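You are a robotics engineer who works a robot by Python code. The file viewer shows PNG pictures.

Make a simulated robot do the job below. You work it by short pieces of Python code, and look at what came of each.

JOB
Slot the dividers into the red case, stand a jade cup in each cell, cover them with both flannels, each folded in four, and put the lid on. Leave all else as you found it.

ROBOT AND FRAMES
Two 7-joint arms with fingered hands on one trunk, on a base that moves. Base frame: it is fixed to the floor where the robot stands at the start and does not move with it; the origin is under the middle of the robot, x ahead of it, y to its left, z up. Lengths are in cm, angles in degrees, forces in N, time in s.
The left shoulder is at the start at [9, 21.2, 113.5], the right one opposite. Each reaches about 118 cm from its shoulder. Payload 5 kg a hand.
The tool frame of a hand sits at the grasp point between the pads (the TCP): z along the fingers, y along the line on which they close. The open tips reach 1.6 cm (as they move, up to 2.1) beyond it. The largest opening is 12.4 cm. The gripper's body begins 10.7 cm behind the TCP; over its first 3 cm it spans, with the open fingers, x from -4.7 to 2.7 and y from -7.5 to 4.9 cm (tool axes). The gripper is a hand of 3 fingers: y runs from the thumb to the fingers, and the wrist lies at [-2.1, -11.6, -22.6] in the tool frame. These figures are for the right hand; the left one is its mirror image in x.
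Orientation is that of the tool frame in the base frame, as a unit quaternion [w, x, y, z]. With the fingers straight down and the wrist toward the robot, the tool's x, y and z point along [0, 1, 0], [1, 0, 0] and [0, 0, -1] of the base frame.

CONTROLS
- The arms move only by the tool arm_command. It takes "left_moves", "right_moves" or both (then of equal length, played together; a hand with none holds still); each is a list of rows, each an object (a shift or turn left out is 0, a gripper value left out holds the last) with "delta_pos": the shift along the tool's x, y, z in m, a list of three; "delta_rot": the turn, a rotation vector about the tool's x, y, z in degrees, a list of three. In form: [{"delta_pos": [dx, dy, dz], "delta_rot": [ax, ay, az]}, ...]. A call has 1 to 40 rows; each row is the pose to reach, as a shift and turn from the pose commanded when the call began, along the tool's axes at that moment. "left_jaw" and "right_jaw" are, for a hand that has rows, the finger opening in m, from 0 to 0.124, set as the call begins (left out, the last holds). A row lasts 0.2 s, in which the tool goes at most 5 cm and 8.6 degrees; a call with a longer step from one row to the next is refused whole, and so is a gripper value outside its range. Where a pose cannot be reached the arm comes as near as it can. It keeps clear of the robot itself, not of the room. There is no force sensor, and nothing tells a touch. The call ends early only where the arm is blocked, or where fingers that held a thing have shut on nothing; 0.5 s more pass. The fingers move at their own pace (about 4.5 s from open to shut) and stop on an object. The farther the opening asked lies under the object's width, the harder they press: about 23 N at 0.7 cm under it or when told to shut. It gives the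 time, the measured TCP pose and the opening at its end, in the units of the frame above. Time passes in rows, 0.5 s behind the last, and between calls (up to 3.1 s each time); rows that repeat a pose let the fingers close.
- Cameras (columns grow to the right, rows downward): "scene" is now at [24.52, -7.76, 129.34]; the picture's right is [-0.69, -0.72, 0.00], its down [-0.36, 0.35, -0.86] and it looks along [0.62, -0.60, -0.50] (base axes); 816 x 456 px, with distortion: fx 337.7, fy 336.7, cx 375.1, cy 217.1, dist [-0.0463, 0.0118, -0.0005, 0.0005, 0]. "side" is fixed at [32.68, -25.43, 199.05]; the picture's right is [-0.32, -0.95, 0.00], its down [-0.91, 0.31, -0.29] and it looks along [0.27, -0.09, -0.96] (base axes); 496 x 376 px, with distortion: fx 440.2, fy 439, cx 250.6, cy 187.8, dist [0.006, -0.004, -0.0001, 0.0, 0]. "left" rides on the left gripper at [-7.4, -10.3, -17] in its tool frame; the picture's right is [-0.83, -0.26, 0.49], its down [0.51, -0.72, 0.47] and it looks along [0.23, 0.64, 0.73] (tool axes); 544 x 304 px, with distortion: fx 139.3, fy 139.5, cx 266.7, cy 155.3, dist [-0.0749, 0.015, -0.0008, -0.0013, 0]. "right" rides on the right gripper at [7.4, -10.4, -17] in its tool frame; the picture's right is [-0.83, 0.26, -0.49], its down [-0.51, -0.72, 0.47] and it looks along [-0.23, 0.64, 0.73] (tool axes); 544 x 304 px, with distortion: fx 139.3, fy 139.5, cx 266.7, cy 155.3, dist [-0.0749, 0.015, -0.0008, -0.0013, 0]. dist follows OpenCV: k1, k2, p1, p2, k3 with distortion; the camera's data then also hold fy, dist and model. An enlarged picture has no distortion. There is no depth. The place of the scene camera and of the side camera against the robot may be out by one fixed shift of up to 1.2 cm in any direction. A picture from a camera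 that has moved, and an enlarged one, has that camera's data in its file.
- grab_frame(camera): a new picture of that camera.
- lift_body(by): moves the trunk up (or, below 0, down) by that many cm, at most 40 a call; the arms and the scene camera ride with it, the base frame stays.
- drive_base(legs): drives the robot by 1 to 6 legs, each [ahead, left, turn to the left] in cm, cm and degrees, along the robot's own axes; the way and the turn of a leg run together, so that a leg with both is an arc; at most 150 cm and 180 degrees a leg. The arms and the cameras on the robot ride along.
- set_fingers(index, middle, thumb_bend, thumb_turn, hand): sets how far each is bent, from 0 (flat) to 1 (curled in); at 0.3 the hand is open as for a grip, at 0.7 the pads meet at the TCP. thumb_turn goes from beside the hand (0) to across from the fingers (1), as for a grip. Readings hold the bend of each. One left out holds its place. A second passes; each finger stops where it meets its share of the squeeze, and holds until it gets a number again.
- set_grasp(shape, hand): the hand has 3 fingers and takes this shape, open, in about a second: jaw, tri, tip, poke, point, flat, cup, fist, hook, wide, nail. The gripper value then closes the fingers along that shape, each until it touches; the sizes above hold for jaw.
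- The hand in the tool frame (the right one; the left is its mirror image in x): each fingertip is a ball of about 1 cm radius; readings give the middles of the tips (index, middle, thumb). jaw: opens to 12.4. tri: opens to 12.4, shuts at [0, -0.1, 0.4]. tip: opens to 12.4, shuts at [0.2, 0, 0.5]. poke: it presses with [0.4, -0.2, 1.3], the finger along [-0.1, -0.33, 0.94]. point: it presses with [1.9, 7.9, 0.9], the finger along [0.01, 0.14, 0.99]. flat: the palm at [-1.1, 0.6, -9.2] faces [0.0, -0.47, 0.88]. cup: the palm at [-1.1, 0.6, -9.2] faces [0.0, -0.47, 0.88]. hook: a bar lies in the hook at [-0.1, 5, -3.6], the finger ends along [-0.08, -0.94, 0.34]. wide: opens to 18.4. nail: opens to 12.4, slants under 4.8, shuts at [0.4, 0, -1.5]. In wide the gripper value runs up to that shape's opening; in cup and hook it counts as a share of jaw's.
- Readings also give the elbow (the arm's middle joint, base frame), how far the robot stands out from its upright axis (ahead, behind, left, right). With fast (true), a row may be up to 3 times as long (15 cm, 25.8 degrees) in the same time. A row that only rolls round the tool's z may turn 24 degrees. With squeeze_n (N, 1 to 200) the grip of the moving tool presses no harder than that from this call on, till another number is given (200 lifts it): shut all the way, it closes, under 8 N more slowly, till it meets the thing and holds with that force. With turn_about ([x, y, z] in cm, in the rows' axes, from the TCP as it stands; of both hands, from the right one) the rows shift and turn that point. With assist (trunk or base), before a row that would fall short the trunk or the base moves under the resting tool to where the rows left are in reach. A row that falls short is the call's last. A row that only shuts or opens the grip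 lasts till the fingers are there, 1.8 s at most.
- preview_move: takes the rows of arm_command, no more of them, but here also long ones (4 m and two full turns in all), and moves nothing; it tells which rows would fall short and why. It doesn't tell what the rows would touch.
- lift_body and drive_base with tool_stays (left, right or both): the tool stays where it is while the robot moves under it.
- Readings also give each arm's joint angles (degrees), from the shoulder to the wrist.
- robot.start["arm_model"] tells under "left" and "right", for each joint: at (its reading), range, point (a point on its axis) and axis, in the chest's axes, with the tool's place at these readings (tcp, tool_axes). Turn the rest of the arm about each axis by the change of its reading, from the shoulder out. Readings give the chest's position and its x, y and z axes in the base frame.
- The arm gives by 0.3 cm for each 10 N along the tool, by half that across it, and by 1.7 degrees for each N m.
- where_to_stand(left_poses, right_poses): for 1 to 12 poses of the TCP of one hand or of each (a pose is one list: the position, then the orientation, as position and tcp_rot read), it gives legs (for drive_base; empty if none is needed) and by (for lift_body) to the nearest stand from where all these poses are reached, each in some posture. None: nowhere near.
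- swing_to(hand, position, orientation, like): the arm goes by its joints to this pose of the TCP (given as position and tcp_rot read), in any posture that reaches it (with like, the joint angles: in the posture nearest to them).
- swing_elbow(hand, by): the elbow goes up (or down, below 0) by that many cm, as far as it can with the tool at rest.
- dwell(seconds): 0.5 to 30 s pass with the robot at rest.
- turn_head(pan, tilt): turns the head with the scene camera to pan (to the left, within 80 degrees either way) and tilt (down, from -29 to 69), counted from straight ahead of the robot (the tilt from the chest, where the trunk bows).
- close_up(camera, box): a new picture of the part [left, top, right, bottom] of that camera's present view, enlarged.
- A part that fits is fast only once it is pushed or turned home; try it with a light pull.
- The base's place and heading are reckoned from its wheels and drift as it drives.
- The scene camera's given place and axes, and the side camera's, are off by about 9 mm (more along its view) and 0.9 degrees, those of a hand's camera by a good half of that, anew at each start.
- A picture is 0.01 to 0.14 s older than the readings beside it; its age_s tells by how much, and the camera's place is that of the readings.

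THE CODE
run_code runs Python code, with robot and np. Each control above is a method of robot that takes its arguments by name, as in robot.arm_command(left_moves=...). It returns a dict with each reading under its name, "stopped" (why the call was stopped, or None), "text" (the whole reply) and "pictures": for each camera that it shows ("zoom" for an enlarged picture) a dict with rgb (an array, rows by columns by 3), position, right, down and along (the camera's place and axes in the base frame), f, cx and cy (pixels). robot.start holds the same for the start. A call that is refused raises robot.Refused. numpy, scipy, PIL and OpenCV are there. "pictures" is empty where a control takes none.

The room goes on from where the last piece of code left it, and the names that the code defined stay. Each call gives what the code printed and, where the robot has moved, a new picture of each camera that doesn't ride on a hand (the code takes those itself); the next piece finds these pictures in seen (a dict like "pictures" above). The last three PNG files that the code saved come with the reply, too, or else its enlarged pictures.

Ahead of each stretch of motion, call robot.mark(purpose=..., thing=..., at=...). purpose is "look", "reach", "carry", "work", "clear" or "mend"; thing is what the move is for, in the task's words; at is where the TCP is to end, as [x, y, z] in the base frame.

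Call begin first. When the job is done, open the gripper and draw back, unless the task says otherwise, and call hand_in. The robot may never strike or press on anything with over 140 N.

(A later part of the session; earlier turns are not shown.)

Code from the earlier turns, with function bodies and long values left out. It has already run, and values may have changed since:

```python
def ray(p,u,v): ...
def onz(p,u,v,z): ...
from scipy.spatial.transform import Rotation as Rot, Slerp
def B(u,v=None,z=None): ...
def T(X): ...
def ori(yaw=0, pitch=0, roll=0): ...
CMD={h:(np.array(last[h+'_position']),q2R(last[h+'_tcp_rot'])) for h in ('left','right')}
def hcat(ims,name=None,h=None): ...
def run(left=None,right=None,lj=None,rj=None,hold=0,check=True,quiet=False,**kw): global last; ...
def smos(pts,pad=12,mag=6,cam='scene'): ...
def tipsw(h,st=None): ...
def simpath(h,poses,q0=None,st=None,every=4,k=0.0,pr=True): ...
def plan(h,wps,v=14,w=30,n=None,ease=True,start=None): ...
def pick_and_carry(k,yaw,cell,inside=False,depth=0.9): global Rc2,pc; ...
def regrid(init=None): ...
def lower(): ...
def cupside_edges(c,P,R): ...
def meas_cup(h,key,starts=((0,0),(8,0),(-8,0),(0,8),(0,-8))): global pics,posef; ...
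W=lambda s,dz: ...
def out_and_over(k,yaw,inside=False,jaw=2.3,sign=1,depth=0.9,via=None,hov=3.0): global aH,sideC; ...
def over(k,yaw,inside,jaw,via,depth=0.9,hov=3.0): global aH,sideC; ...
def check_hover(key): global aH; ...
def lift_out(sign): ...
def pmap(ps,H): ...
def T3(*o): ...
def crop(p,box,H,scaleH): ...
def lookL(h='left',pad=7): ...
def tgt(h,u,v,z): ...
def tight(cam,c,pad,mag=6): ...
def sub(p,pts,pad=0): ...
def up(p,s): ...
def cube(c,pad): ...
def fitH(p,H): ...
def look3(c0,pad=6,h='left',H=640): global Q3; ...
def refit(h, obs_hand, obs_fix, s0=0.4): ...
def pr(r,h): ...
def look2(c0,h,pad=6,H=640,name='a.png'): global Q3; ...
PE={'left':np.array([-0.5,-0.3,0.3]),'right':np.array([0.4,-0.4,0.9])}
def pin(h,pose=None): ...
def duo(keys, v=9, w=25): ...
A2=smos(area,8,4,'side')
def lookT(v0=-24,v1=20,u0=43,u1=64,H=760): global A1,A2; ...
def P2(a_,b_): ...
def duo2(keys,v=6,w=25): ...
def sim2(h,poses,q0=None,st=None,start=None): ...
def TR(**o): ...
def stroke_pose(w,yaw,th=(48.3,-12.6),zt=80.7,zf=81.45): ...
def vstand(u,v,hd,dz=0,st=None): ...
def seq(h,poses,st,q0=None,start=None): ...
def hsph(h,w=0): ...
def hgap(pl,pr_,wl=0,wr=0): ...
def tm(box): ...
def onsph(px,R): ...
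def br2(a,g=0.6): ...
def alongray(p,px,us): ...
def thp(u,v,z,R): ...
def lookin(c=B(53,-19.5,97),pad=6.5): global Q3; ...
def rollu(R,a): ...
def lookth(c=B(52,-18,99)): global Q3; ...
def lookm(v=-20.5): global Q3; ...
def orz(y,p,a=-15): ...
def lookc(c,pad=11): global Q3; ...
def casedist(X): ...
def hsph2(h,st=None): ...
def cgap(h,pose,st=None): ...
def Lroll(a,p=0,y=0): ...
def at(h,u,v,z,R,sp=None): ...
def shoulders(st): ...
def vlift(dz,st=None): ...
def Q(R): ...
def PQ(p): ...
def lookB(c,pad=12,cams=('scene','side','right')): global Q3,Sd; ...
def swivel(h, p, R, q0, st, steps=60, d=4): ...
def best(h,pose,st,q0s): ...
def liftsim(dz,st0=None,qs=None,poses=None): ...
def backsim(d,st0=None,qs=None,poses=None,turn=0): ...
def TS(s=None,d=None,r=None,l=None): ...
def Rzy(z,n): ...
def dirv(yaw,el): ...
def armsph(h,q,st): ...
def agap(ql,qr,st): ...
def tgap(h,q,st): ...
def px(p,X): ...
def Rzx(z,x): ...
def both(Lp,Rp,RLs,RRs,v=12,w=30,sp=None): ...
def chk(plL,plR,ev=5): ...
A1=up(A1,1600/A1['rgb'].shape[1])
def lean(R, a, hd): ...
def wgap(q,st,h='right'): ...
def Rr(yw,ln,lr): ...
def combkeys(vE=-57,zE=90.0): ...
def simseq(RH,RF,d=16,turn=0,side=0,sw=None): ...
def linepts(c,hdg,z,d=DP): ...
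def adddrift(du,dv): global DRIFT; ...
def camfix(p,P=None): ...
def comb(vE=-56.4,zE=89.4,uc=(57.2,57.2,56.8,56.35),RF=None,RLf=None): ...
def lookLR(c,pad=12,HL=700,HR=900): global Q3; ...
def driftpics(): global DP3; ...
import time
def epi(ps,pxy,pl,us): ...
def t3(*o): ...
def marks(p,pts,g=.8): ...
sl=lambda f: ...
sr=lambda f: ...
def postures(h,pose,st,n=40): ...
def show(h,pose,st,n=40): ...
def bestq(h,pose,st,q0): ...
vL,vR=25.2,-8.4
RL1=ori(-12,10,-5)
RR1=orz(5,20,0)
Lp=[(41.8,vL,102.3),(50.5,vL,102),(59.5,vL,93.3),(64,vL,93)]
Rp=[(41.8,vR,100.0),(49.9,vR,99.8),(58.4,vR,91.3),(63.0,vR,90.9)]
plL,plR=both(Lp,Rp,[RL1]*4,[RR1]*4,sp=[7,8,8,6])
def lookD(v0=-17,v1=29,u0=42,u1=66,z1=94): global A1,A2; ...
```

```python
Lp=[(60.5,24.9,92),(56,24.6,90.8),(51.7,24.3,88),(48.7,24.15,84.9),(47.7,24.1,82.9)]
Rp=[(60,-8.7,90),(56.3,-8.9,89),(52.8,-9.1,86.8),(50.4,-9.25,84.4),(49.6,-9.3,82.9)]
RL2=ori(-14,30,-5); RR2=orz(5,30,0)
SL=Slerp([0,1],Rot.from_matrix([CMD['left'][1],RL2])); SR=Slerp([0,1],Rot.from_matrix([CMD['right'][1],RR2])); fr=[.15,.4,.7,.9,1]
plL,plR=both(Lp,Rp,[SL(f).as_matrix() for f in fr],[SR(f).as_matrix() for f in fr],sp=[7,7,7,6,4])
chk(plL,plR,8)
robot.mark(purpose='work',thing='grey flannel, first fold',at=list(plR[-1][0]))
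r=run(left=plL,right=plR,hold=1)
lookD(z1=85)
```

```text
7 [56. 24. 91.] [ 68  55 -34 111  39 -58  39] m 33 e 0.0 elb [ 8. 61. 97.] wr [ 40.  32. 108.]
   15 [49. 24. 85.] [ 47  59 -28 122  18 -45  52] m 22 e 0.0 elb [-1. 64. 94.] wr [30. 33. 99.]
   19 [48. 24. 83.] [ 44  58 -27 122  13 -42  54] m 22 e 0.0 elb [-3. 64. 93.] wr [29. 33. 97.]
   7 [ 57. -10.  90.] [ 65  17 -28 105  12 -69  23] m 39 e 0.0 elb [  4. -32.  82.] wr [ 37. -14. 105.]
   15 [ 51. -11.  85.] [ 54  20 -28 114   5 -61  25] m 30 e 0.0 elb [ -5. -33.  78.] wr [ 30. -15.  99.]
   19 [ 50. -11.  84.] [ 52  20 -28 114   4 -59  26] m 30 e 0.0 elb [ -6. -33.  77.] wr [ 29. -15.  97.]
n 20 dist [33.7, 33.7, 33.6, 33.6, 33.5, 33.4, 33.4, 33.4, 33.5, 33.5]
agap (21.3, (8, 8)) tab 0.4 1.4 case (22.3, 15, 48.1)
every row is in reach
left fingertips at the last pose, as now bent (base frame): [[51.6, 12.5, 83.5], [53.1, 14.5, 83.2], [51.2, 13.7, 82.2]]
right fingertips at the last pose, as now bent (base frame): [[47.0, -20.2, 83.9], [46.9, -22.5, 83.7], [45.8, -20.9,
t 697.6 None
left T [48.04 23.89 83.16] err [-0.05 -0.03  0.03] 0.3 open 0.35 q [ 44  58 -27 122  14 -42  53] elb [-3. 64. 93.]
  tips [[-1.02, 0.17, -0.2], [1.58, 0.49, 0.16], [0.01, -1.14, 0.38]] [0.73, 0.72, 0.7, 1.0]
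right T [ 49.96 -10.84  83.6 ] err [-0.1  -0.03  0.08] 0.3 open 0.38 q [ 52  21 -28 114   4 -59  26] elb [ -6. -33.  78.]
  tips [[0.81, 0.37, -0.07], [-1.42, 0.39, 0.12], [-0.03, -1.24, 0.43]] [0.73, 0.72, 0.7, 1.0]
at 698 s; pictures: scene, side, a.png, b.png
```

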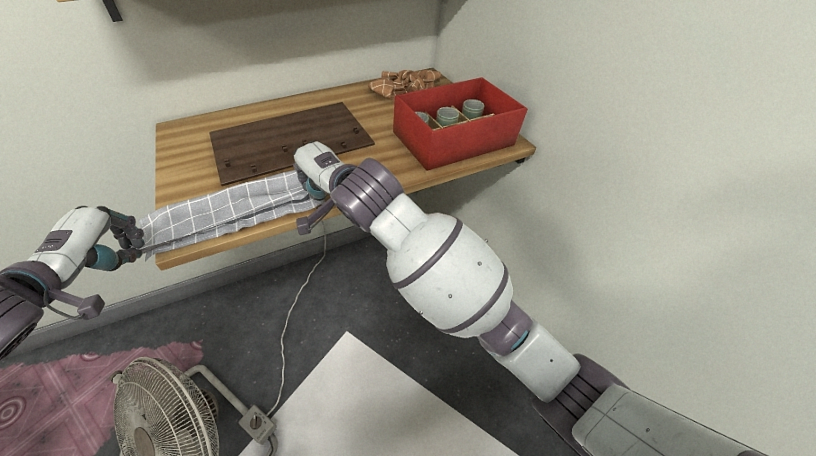

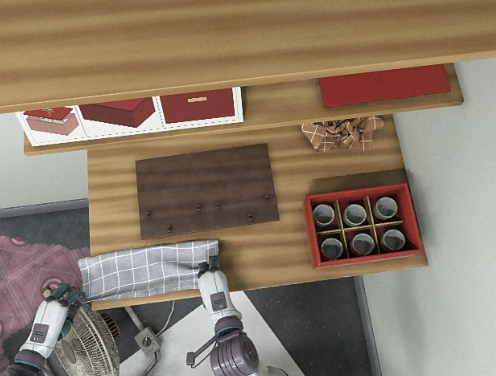

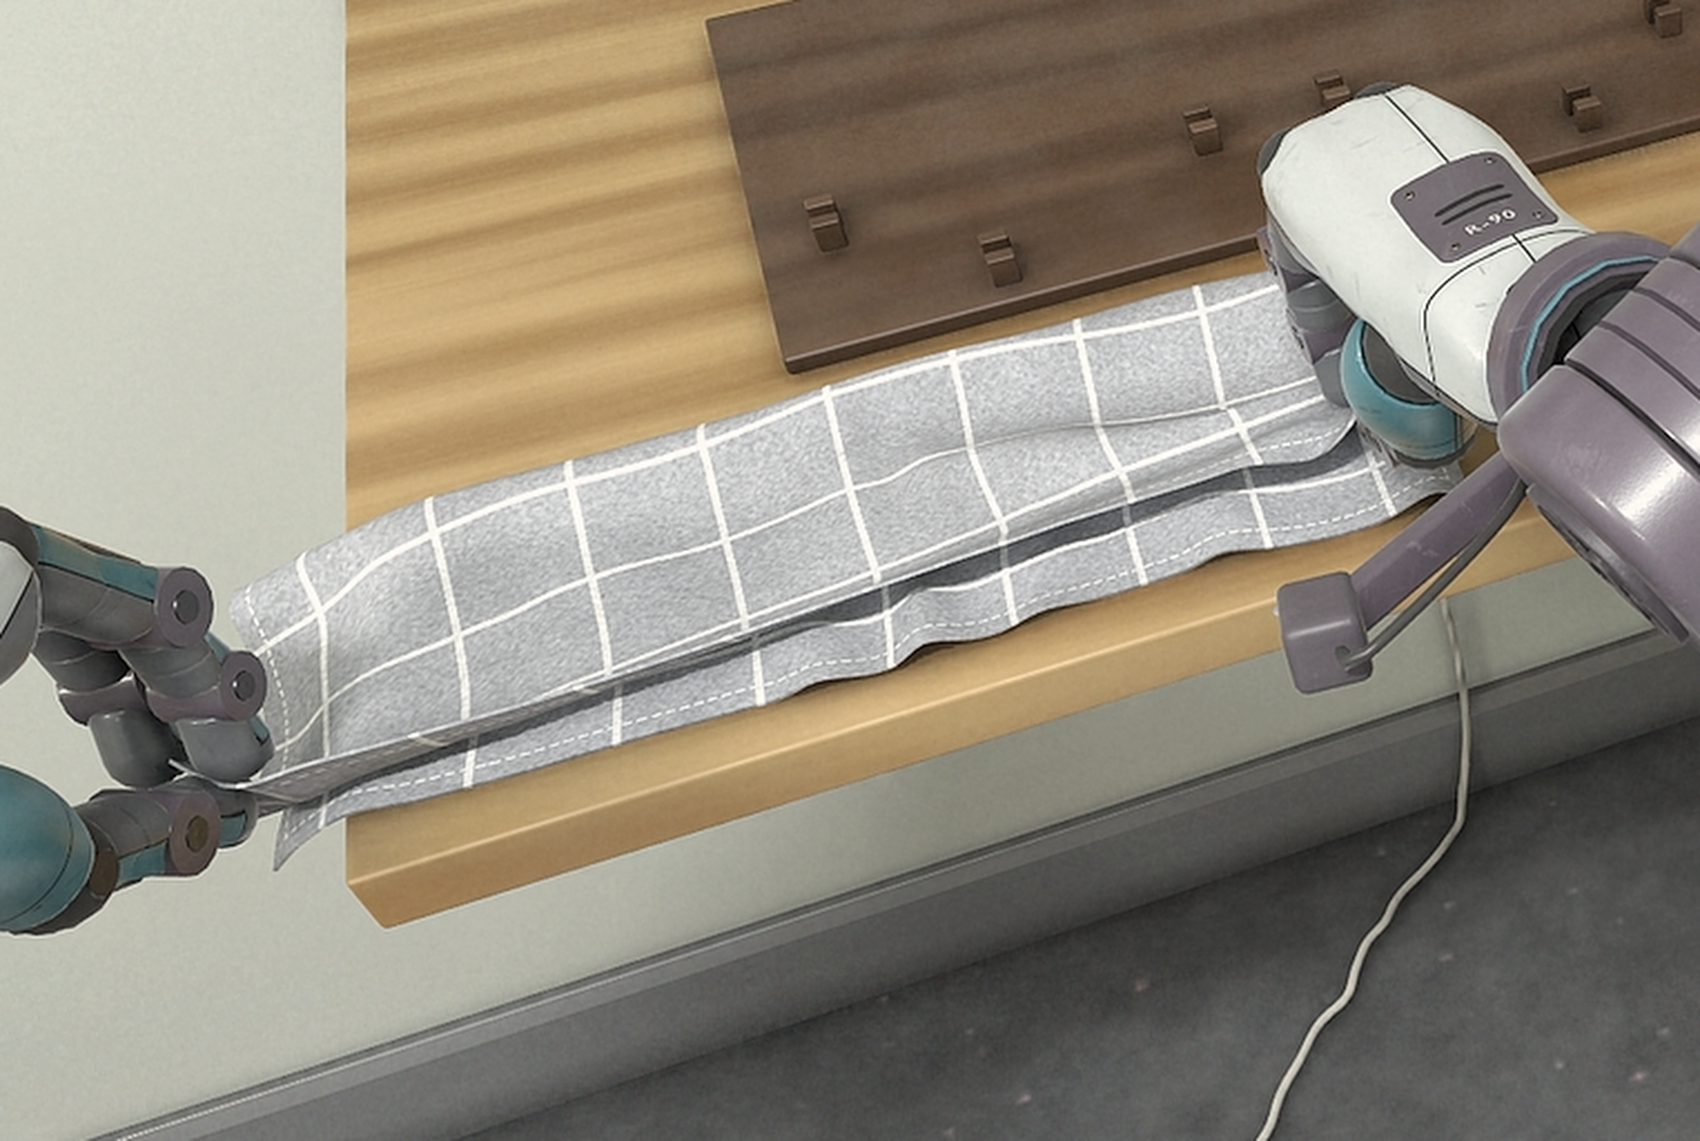

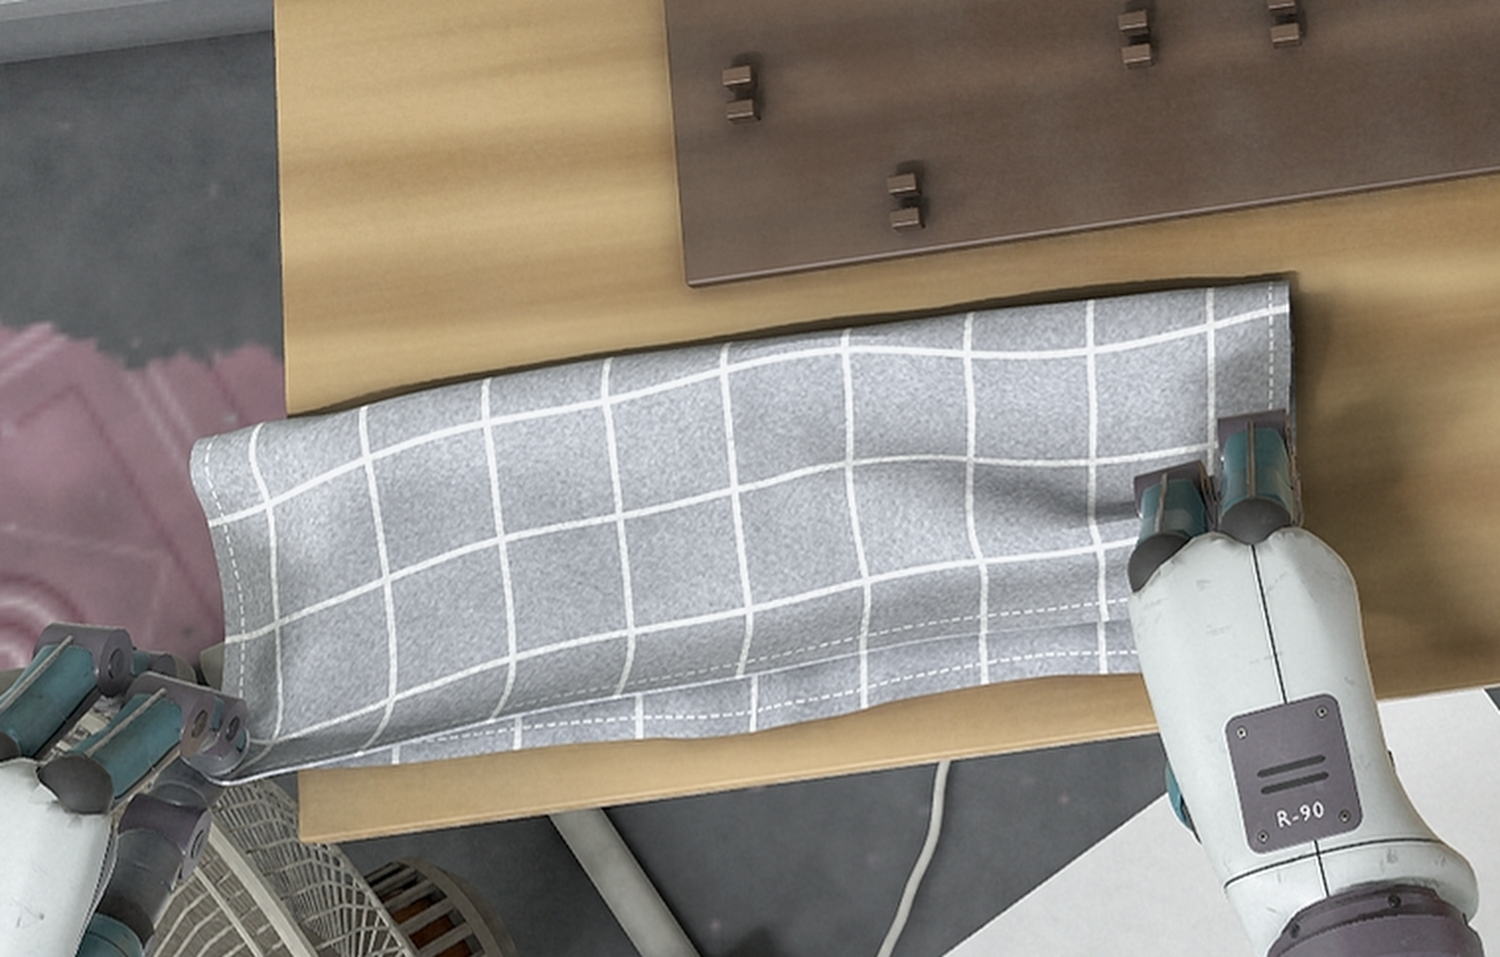

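```python
for nm,a_,b_ in (('L2H2',(459,635),(388,578)),('L2H1',(467,722),(391,698)),('L3H1',(609,671),(512,657)),('L5H1',(877,577),(749,609)),('L5H2',(852,490),(735,490)),('L5H3',(828,398),(725,371)),('L8H1',(1240,427),(1100,548)),('L8H3',(1201,310),(1090,352)),('L1H2',(326,703),(275,624)),('L1H3',(319,611),(267,504))):
    print(nm,P2(a_,b_))
for nm,b_ in (('L2hem',(395,764)),('L3hem',(518,749)),('L5hem',(753,731)),('L7hem',(984,683)),('L8hem',(1104,673))): print(nm,T(onz(camfix(A2),*b_,80.8)).round(1))
```

```text
L2H2 (array([52.25, 18.53, 81.4 ]), 0.0)
L2H1 (array([48.28, 18.45, 81.64]), 0.06)
L3H1 (array([49.14, 14.61, 81.14]), 0.0)
L5H1 (array([49.7 ,  6.67, 81.21]), 0.02)
L5H2 (array([53.67,  6.79, 81.47]), 0.02)
L5H3 (array([57.62,  6.74, 82.15]), 0.0)
L8H1 (array([50.05, -5.29, 82.68]), 0.07)
L8H3 (array([56.64, -5.59, 82.41]), 0.01)
L1H2 (array([51.25, 22.34, 81.18]), 0.05)
L1H3 (array([55.26, 22.49, 81.23]), 0.05)
L2hem [46.2 18.7 80.8]
L3hem [46.2 14.6 80.8]
L5hem [45.7  6.9 80.8]
L7hem [46.3 -0.9 80.8]
L8hem [46.1 -4.9 80.8]
at 698 s; pictures: none, as the robot has not moved
```

```python
robot.mark(purpose='clear',thing='grey flannel',at=list(at('right',48.5,-21,88,RR2)[0]))
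r=robot.set_fingers(index=.58,middle=.58,hand='right'); last=r; pr(r,'right')
pl=plan('right',[at('right',49.4,-13.6,83.1,RR2,6),at('right',48.5,-21,88,RR2)],v=12)
r=run(right=pl)
lookD(z1=85)
```

```text
698.9 [ 49.97 -10.85  83.61] 1.94 [0.57, 0.57, 0.74, 1.0] [[0.76, 2.98, 0.52], [-1.61, 2.92, 0.49], [0.38, -0.43, 0.18]]
t 701.2 None
right T [ 48.87 -22.54  88.73] err [-0.09 -0.03  0.11] 0.4 open 1.94 q [ 53  33 -21 117  19 -58  23] elb [ -8. -43.  82.]
  tips [[0.76, 2.98, 0.52], [-1.61, 2.92, 0.49], [0.38, -0.43, 0.18]] [0.57, 0.57, 0.74, 1.0]
at 701 s; pictures: scene, side, a.png, b.png
```

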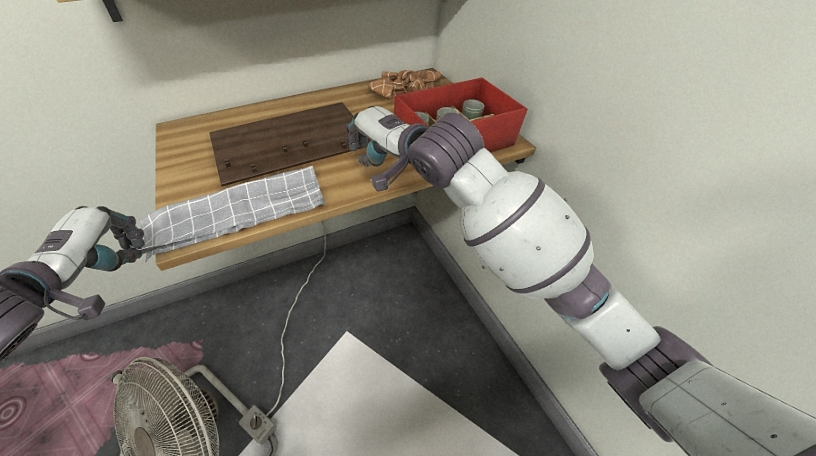

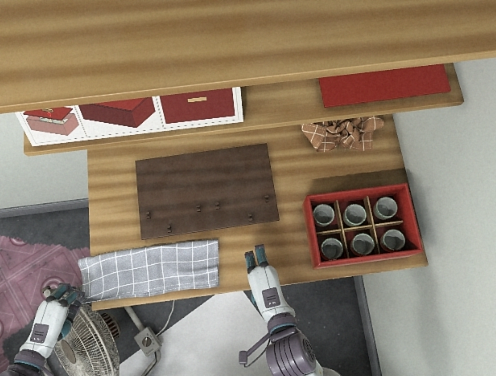

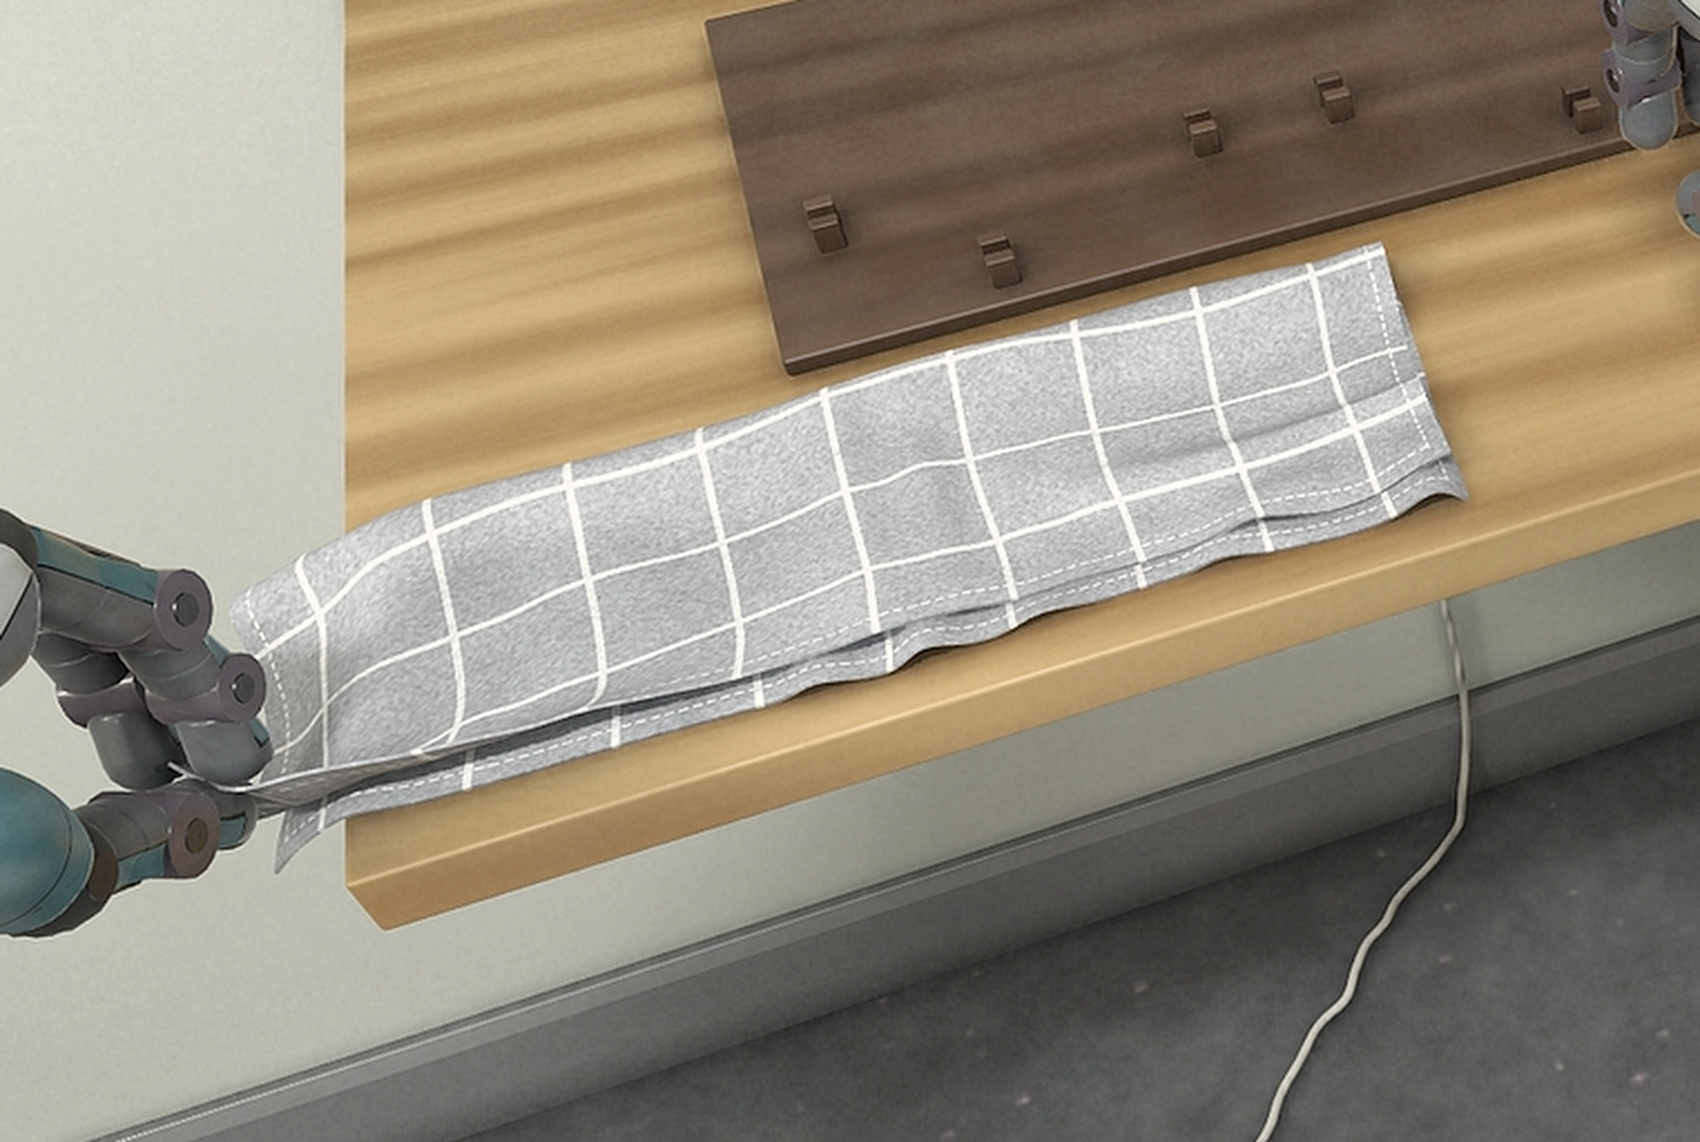

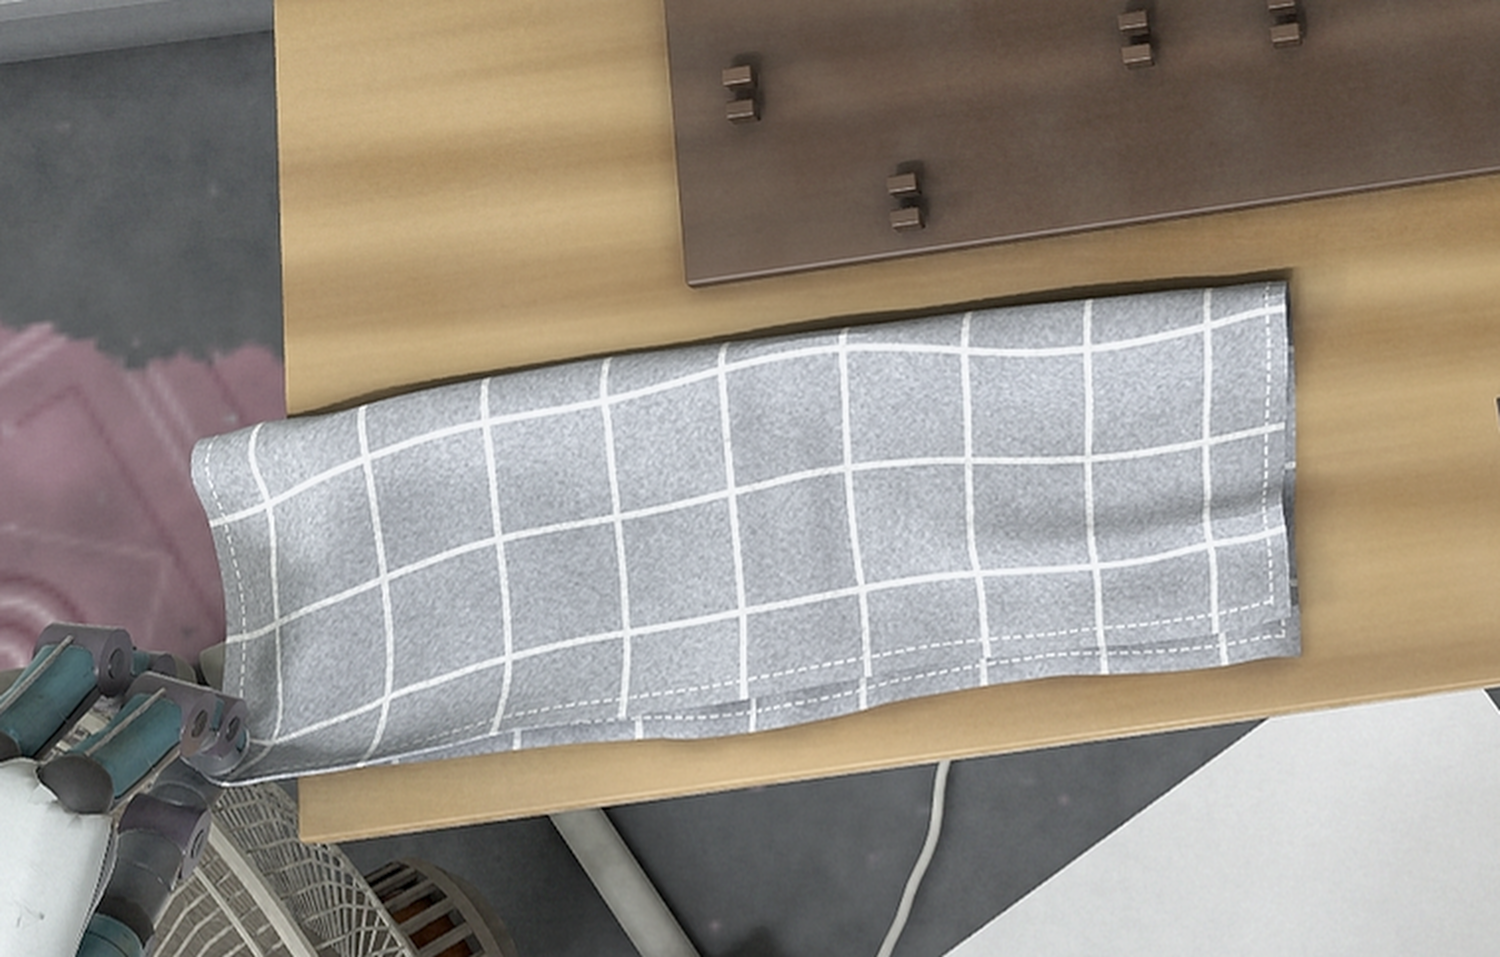

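```python
PEc=PE['left'].copy()
RC=ori(-85,52)
p0=plan('left',[at('left',48.3,24.1,82.3,RL2)],v=4)
PE['left']=np.array([0.,-0.3,0.2])
SL=Slerp([0,1],Rot.from_matrix([RL2,RC]))
p1=plan('left',[(p0[-1][0]+B(0,4,0),RL2,7),at('left',50.5,31,82.3,SL(.5).as_matrix()),at('left',52.3,28.3,81.3,RC)],v=12,w=36,start=p0[-1])
p2=plan('left',[at('left',52.3,23.5,81.1,RC)],v=6,start=p1[-1])
p3=plan('left',[at('left',52.3,20,87,ori(-87,42)),at('left',52.3,13,92,ori(-89,25)),at('left',52.3,4,92.5,ori(-90,8)),at('left',52.3,-4,88.5,ori(-90,-8)),at('left',52.3,-9.5,83.3,ori(-90,-20))],v=9,start=p2[-1])
o=simpath('left',p0+p1+p2+p3,every=5); qr=np.array(last['right_joint angles'],float)
print(min(agap(q,qr,last) for q,_ in o),min(tgap('left',q,last) for q,_ in o))
PE['left']=PEc
```

```text
4 [49. 27. 83.] [ 42  60 -26 120  14 -38  54] m 24 e 0.0 elb [-4. 65. 95.] wr [29. 36. 96.]
   9 [50. 30. 83.] [ 75  76 -69 105  34   7  44] m 39 e 0.0 elb [  0.  70. 109.] wr [35. 48. 93.]
   14 [52. 29. 82.] [ 95  65 -92  77  10  55  62] m 55 e 0.0 elb [ 10.  65. 108.] wr [47. 53. 88.]
   19 [52. 27. 82.] [ 96  57 -92  67   7  69  62] m 46 e 0.0 elb [ 14.  61. 106.] wr [52. 52. 86.]
   24 [52. 23. 81.] [ 96  56 -92  69   7  65  61] m 50 e 0.0 elb [ 15.  60. 106.] wr [52. 48. 86.]
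   29 [52. 20. 87.] [107  58 -97  78  -3  56  73] m 50 e 0.0 elb [ 15.  61. 111.] wr [53. 43. 96.]
   34 [52. 12. 92.] [ 124   52 -108   85  -20   47   94] m 39 e 0.0 elb [ 19.  57. 119.] wr [ 54.  33. 108.]
   39 [52.  4. 93.] [ 136   39 -120   86  -32   42  113] m 27 e 0.0 elb [ 25.  48. 127.] wr [ 55.  18. 113.]
   44 [52. -4. 89.] [ 140   21 -130   80  -37   41  127] m 17 e 0.0 elb [ 28.  35. 131.] wr [ 55.   4. 113.]
   49 [ 52. -10.  84.] [ 138    7 -136   70  -40   45  135] m 11 e 0.0 elb [ 29.  23. 130.] wr [ 55.  -7. 109.]
   50 [ 52. -10.  83.] [ 137    6 -136   69  -40   45  135] m 11 e 0.0 elb [ 29.  22. 130.] wr [ 55.  -7. 108.]
(1.8, (10, 14)) 0.4
at 701 s; pictures: none, as the robot has not moved
```

```python
RCR=ori(12,50)
robot.mark(purpose='clear',thing='grey flannel',at=list(p1[-1][0]))
r=run(left=p0,quiet=True)
r=robot.set_fingers(index=.58,middle=.58,hand='left'); last=r; pr(r,'left')
PE['left']=np.array([0.,-0.3,0.2]); PE['right']=np.array([0.,-0.3,0.2])
pa=plan('left',[(p0[-1][0]+B(0,3.5,0),RL2)],v=7)
pw=plan('right',[at('right',42,-18,88,ori(8,38)),at('right',37.5,-11,82.5,RCR)],v=9)
simpath('right',pw,every=6)
r=run(left=pa,quiet=True)
p1=plan('left',[at('left',50.5,31,82.3,SL(.5).as_matrix()),at('left',52.3,28.6,81.3,RC)],v=12,w=36)
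robot.mark(purpose='reach',thing='grey flannel, end of the strip',at=list(p2[-1][0]))
r=run(left=p1,right=pw,lj=4.0,rj=4.4)
lookD(z1=85)
c=B(52,23.5,80.5); QL=fitH(tight('left',c,8),900); hcat([br2(QL['rgb'],.8)],'c.png')
```

```text
703.1 [48.61 23.9  82.52] 1.9 [0.57, 0.57, 0.73, 1.0] [[-0.82, 2.91, 0.51], [1.55, 2.84, 0.46], [-0.3, -0.4, 0.21]]
   5 [ 42. -19.  89.] [ 41  33 -18 127  12 -49  25] m 17 e 0.0 elb [-16. -42.  79.] wr [ 20. -24.  99.]
   11 [ 38. -12.  83.] [ 28  26 -19 127  -1 -29  24] m 17 e 0.0 elb [-25. -35.  75.] wr [ 14. -19.  89.]
   12 [ 38. -12.  83.] [ 27  25 -19 127  -2 -28  24] m 17 e 0.0 elb [-25. -35.  75.] wr [ 14. -19.  89.]
t 708.0 None
left T [52.46 28.02 81.67] err [0.01 0.04 0.05] 0.1 open 3.83 q [ 94  58 -89  66   4  70  63] elb [ 13.  61. 106.]
  tips [[-0.82, 2.91, 0.51], [1.55, 2.84, 0.46], [-0.05, -3.07, 0.26]] [0.57, 0.57, 0.57, 1.0]
right T [ 37.74 -12.07  83.24] err [-0.06 -0.    0.08] 0.1 open 4.26 q [ 27  25 -19 127  -1 -28  24] elb [-25. -35.  75.]
  tips [[0.79, 3.09, 0.48], [-1.58, 3.06, 0.44], [-0.01, -3.11, 0.21]] [0.56, 0.56, 0.57, 1.0]
at 708 s; pictures: scene, side, a.png, b.png, c.png
```

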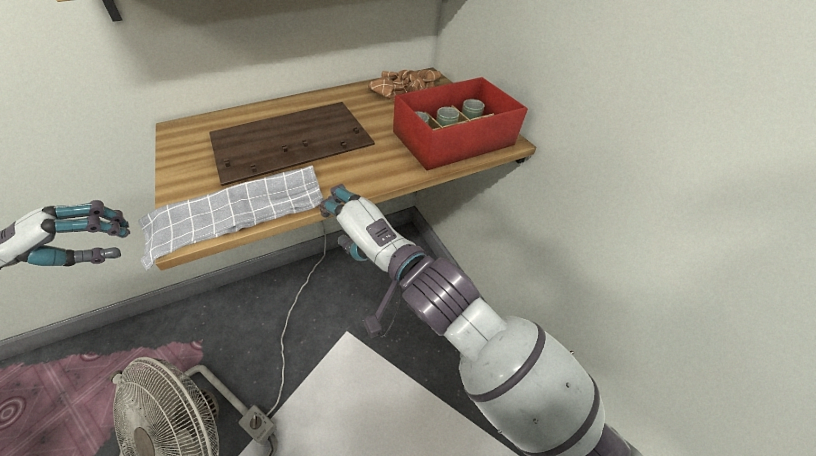

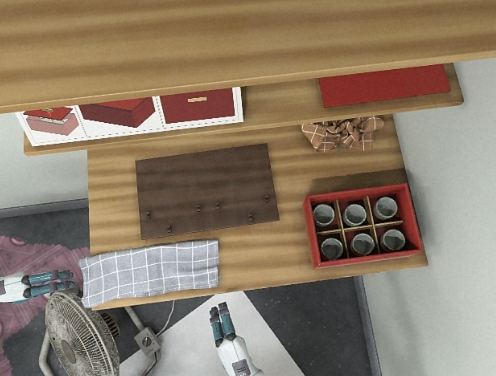

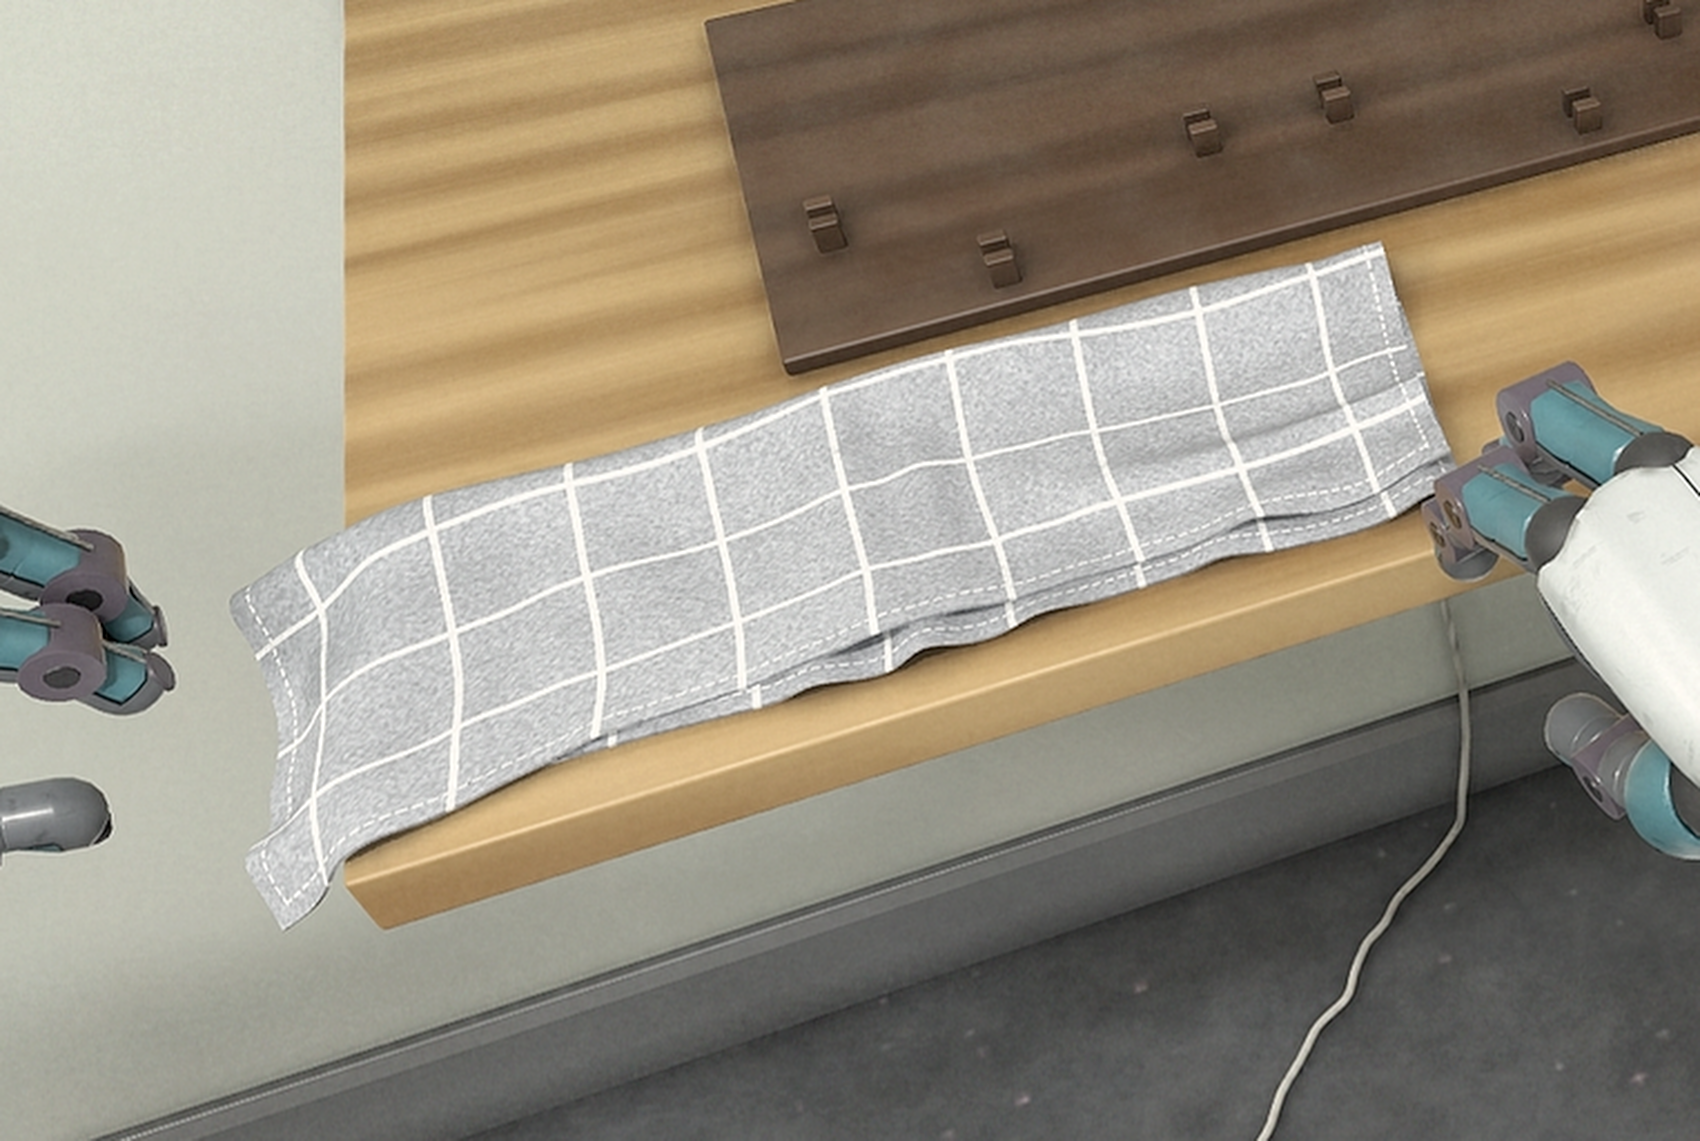

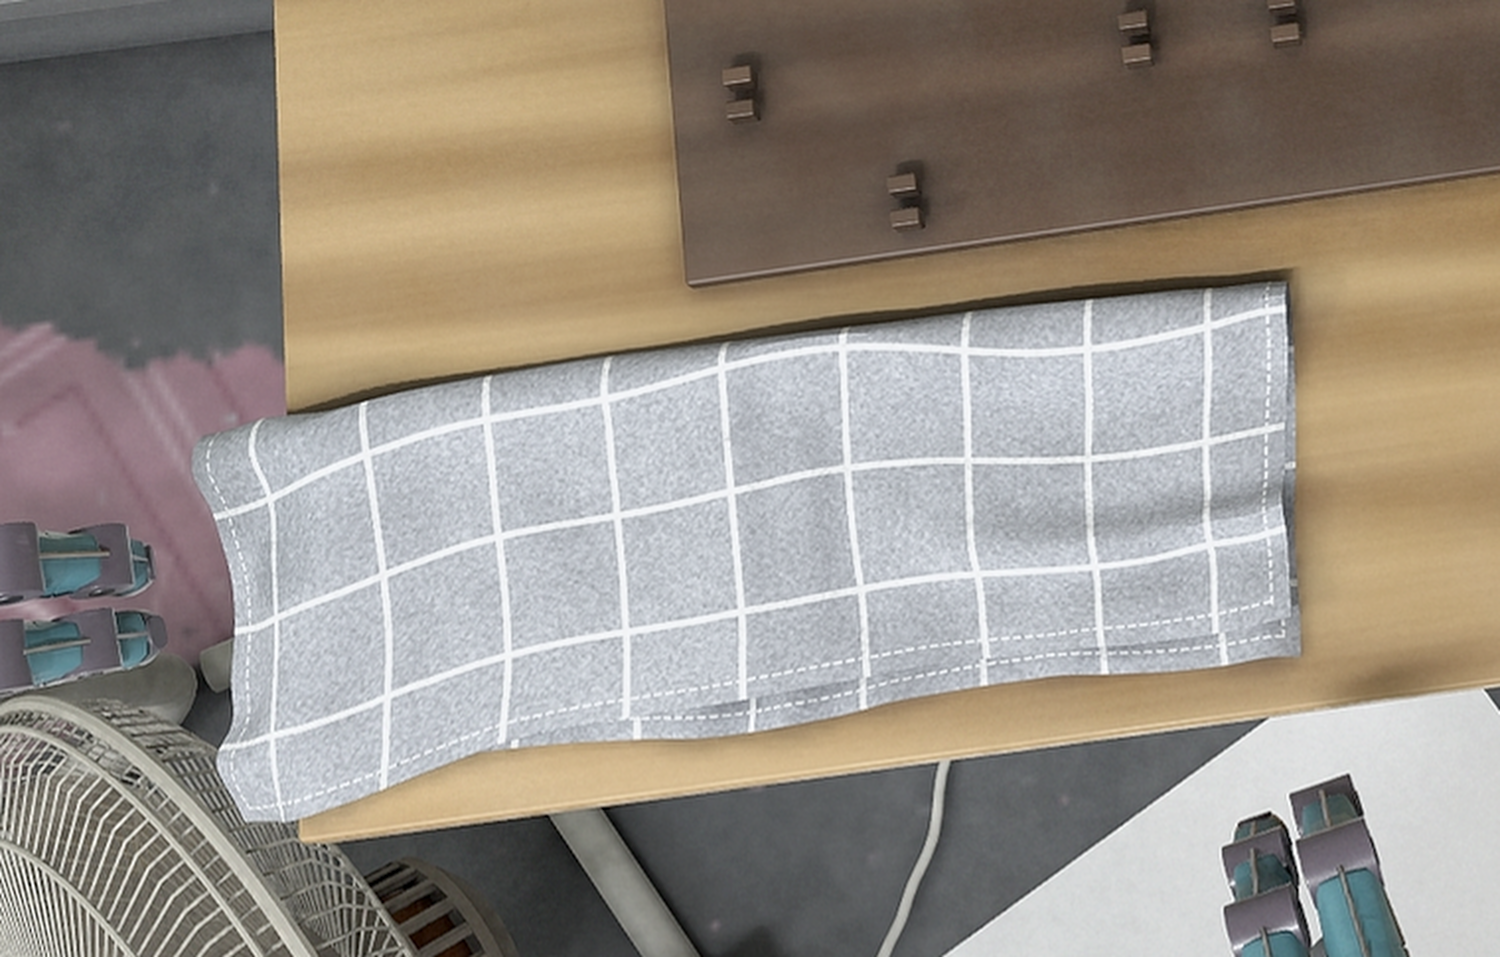

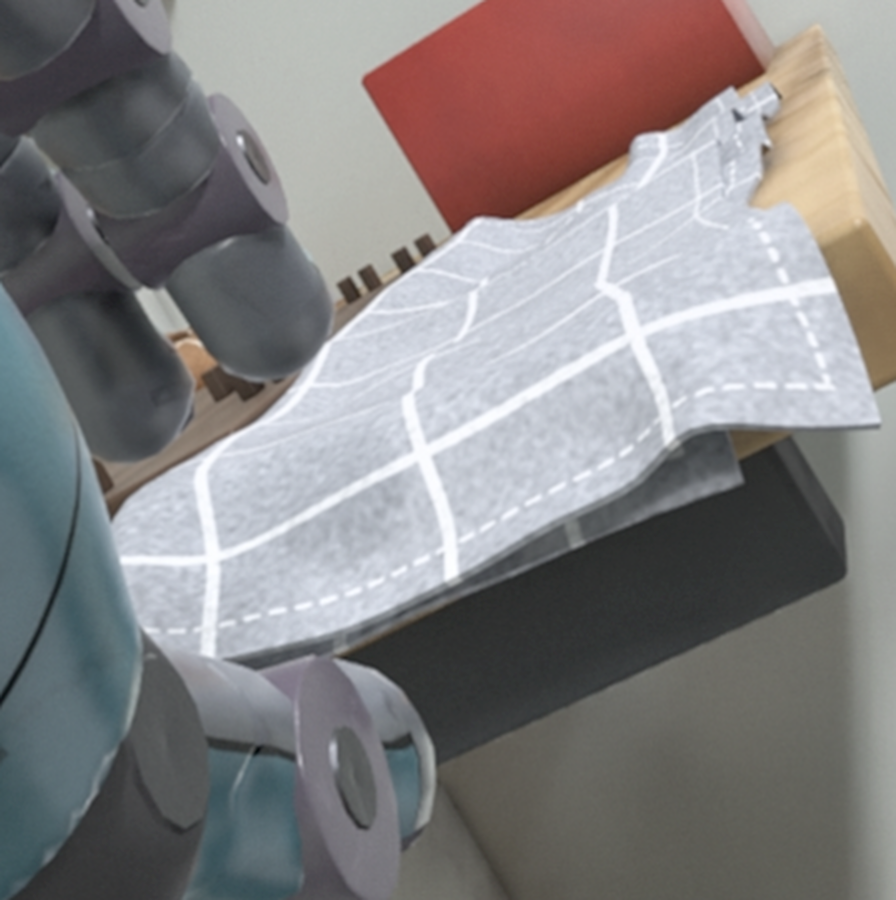

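```python
print('H2 edge',t3((A1,(280,752)),(A2,(235,632)),(QL,(452,580))))
print('H2 L1',t3((A1,(323,702)),(A2,(277,620)),(QL,(423,455))))
print('H3 edge',t3((A1,(257,657)),(A2,(217,517)),(QL,(208,655))))
print('H3 L1',t3((A1,(321,607)),(A2,(271,498)),(QL,(213,557))))
print('H1 L1',t3((A1,(315,800)),(A2,(273,738)),(QL,(636,335))))
print('corner',t3((A1,(285,930)),(A2,(248,821)),(QL,(878,426))))
for p in ((575,547),(340,648),(743,483)):
    o,w=ray(camfix(QL),*p); o,w=T(o),T(w); print(p,[(o+w*(v-o[1])/w[1]).round(1) for v in (24,23.5,23)])
print('table corner',t3((A1,(347,883)),(A2,(302,840))),T(tipsw('left')))
```

```text
H2 edge (array([52. , 24.6, 78.8]), [0.25, 0.58, 0.43])
H2 L1 (array([52. , 22.7, 80.3]), [0.18, 0.56, 0.45])
H3 edge (array([55.8, 25. , 79.5]), [0.17, 0.55, 0.47])
H3 L1 (array([56.1, 22.8, 80.5]), [0.2, 0.54, 0.45])
H1 L1 (array([48.1, 22.9, 80.4]), [0.11, 0.51, 0.43])
corner (array([45.6, 24.6, 78.1]), [0.17, 0.5, 0.39])
(575, 547) [array([50.7, 24. , 78.2]), array([50.9, 23.5, 78.1]), array([51., 23., 78.])]
(340, 648) [array([54.9, 24. , 78.5]), array([55.1, 23.5, 78.3]), array([55.3, 23. , 78.2])]
(743, 483) [array([48.1, 24. , 78. ]), array([48.2, 23.5, 77.9]), array([48.3, 23. , 77.7])]
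table corner (array([44.1, 21.8, 81. ]), [0.04, 0.04]) [[51.68 26.36 83.69]
 [54.04 26.65 83.67]
 [52.12 30.29 79.13]]
at 708 s; pictures: none, as the robot has not moved
```

```python
tp=tipsw('left')
print([px(A1,x) for x in tp],[px(A2,x) for x in tp])
print('edge in scene',px(A1,B(44.3,22.1,80.4)),px(A1,B(44.3,22.1,77.1)),px(A1,B(70,22.1,80.4)),'side',px(A2,B(44.3,22.1,80.4)),px(A2,B(60,22.1,80.4)))
print('edge in left',[px(QL,B(*x)) for x in ((44.3,22.1,80.4),(44.3,22.1,77.1),(52,22.1,77.1))])
print(alongray(camfix(A1),(386,929),(44.3,44.6)))
print('thumb',t3((A1,(76,813)),(QL,(365,745))),[px(QL,x) for x in tp])
```

```text
[array([123., 682.]), array([116., 629.]), array([ 59., 814.])] [array([126., 621.]), array([117., 550.]), array([ 62., 633.])]
edge in scene [348. 895.] [402. 960.] [339. 340.] side [298. 836.] [284. 367.]
edge in left [array([893., 189.]), array([1013.,  383.]), array([560., 603.])]
[array([44.3, 21.9, 78.6]), array([44.6, 22. , 78.2])]
thumb (array([52.4, 30.1, 78.7]), [0.01, 0.01]) [array([288., 289.]), array([148., 374.]), array([359., 714.])]
at 708 s; pictures: none, as the robot has not moved
```

```python
RC=ori(-86,72); th=np.array([-0.05,-3.07,0.26]); off=T(RC@(th-PE['left']))
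S_=Slerp([0,1],Rot.from_matrix([CMD['left'][1],RC]))
pts=[(52.2,26.8,77.0),(52.2,23.5,77.0),(52.2,23.5,78.0),(52.2,23.85,78.7)]
print([(np.array(p)-off).round(1) for p in pts])
pl=plan('left',[at('left',*(np.array(pts[0])-off),S_(.95).as_matrix(),8)]+[at('left',*(np.array(p)-off),RC,s) for p,s in zip(pts[1:],(5,3,3))],w=25)
simpath('left',pl,every=6)
r=run(left=pl)
c=B(52,23.5,80.5); QL=fitH(tight('left',c,6),800); QS=fitH(tight('scene',c,7),800); hcat([br2(QS['rgb'],.8),br2(QL['rgb'],.8)],'a.png')
```

```text
[array([52.3, 26. , 79.7]), array([52.3, 22.7, 79.7]), array([52.3, 22.7, 80.7]), array([52.3, 23.1, 81.4])]
   5 [52. 25. 80.] [ 85  49 -83  54  17  84  56] m 31 e 0.0 elb [15. 56. 99.] wr [53. 50. 76.]
   11 [52. 22. 82.] [ 85  49 -82  58  18  81  56] m 34 e 0.0 elb [15. 56. 99.] wr [53. 48. 78.]
   12 [52. 23. 82.] [ 85  49 -82  58  18  81  56] m 34 e 0.0 elb [15. 56. 99.] wr [53. 48. 78.]
t 711.1 None
left T [52.35 22.55 81.65] err [-0.1  -0.01 -0.01] 0.4 open 3.83 q [ 84  49 -81  58  16  82  56] elb [15. 56. 99.]
  tips [[-0.82, 2.91, 0.51], [1.55, 2.84, 0.46], [-0.05, -3.07, 0.26]] [0.57, 0.57, 0.57, 1.0]
at 711 s; pictures: scene, side
```

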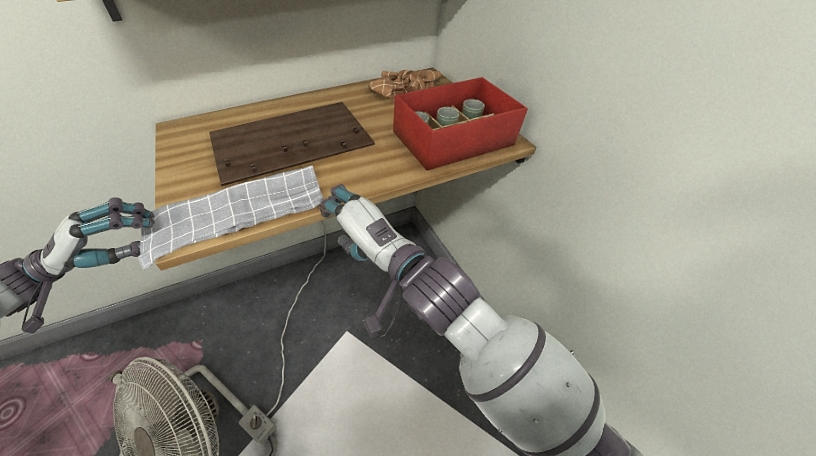

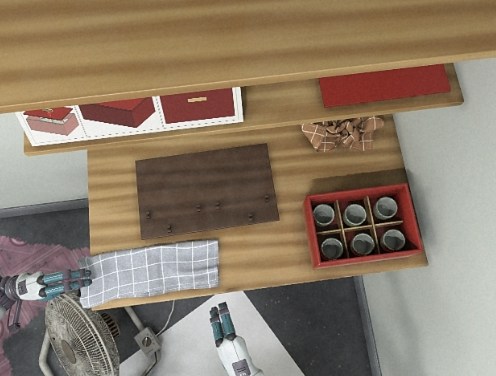

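```python
hcat([br2(QS['rgb'],.8)],'a.png');hcat([br2(QL['rgb'],.8)],'b.png')
```

```text
at 711 s; pictures: a.png, b.png
```

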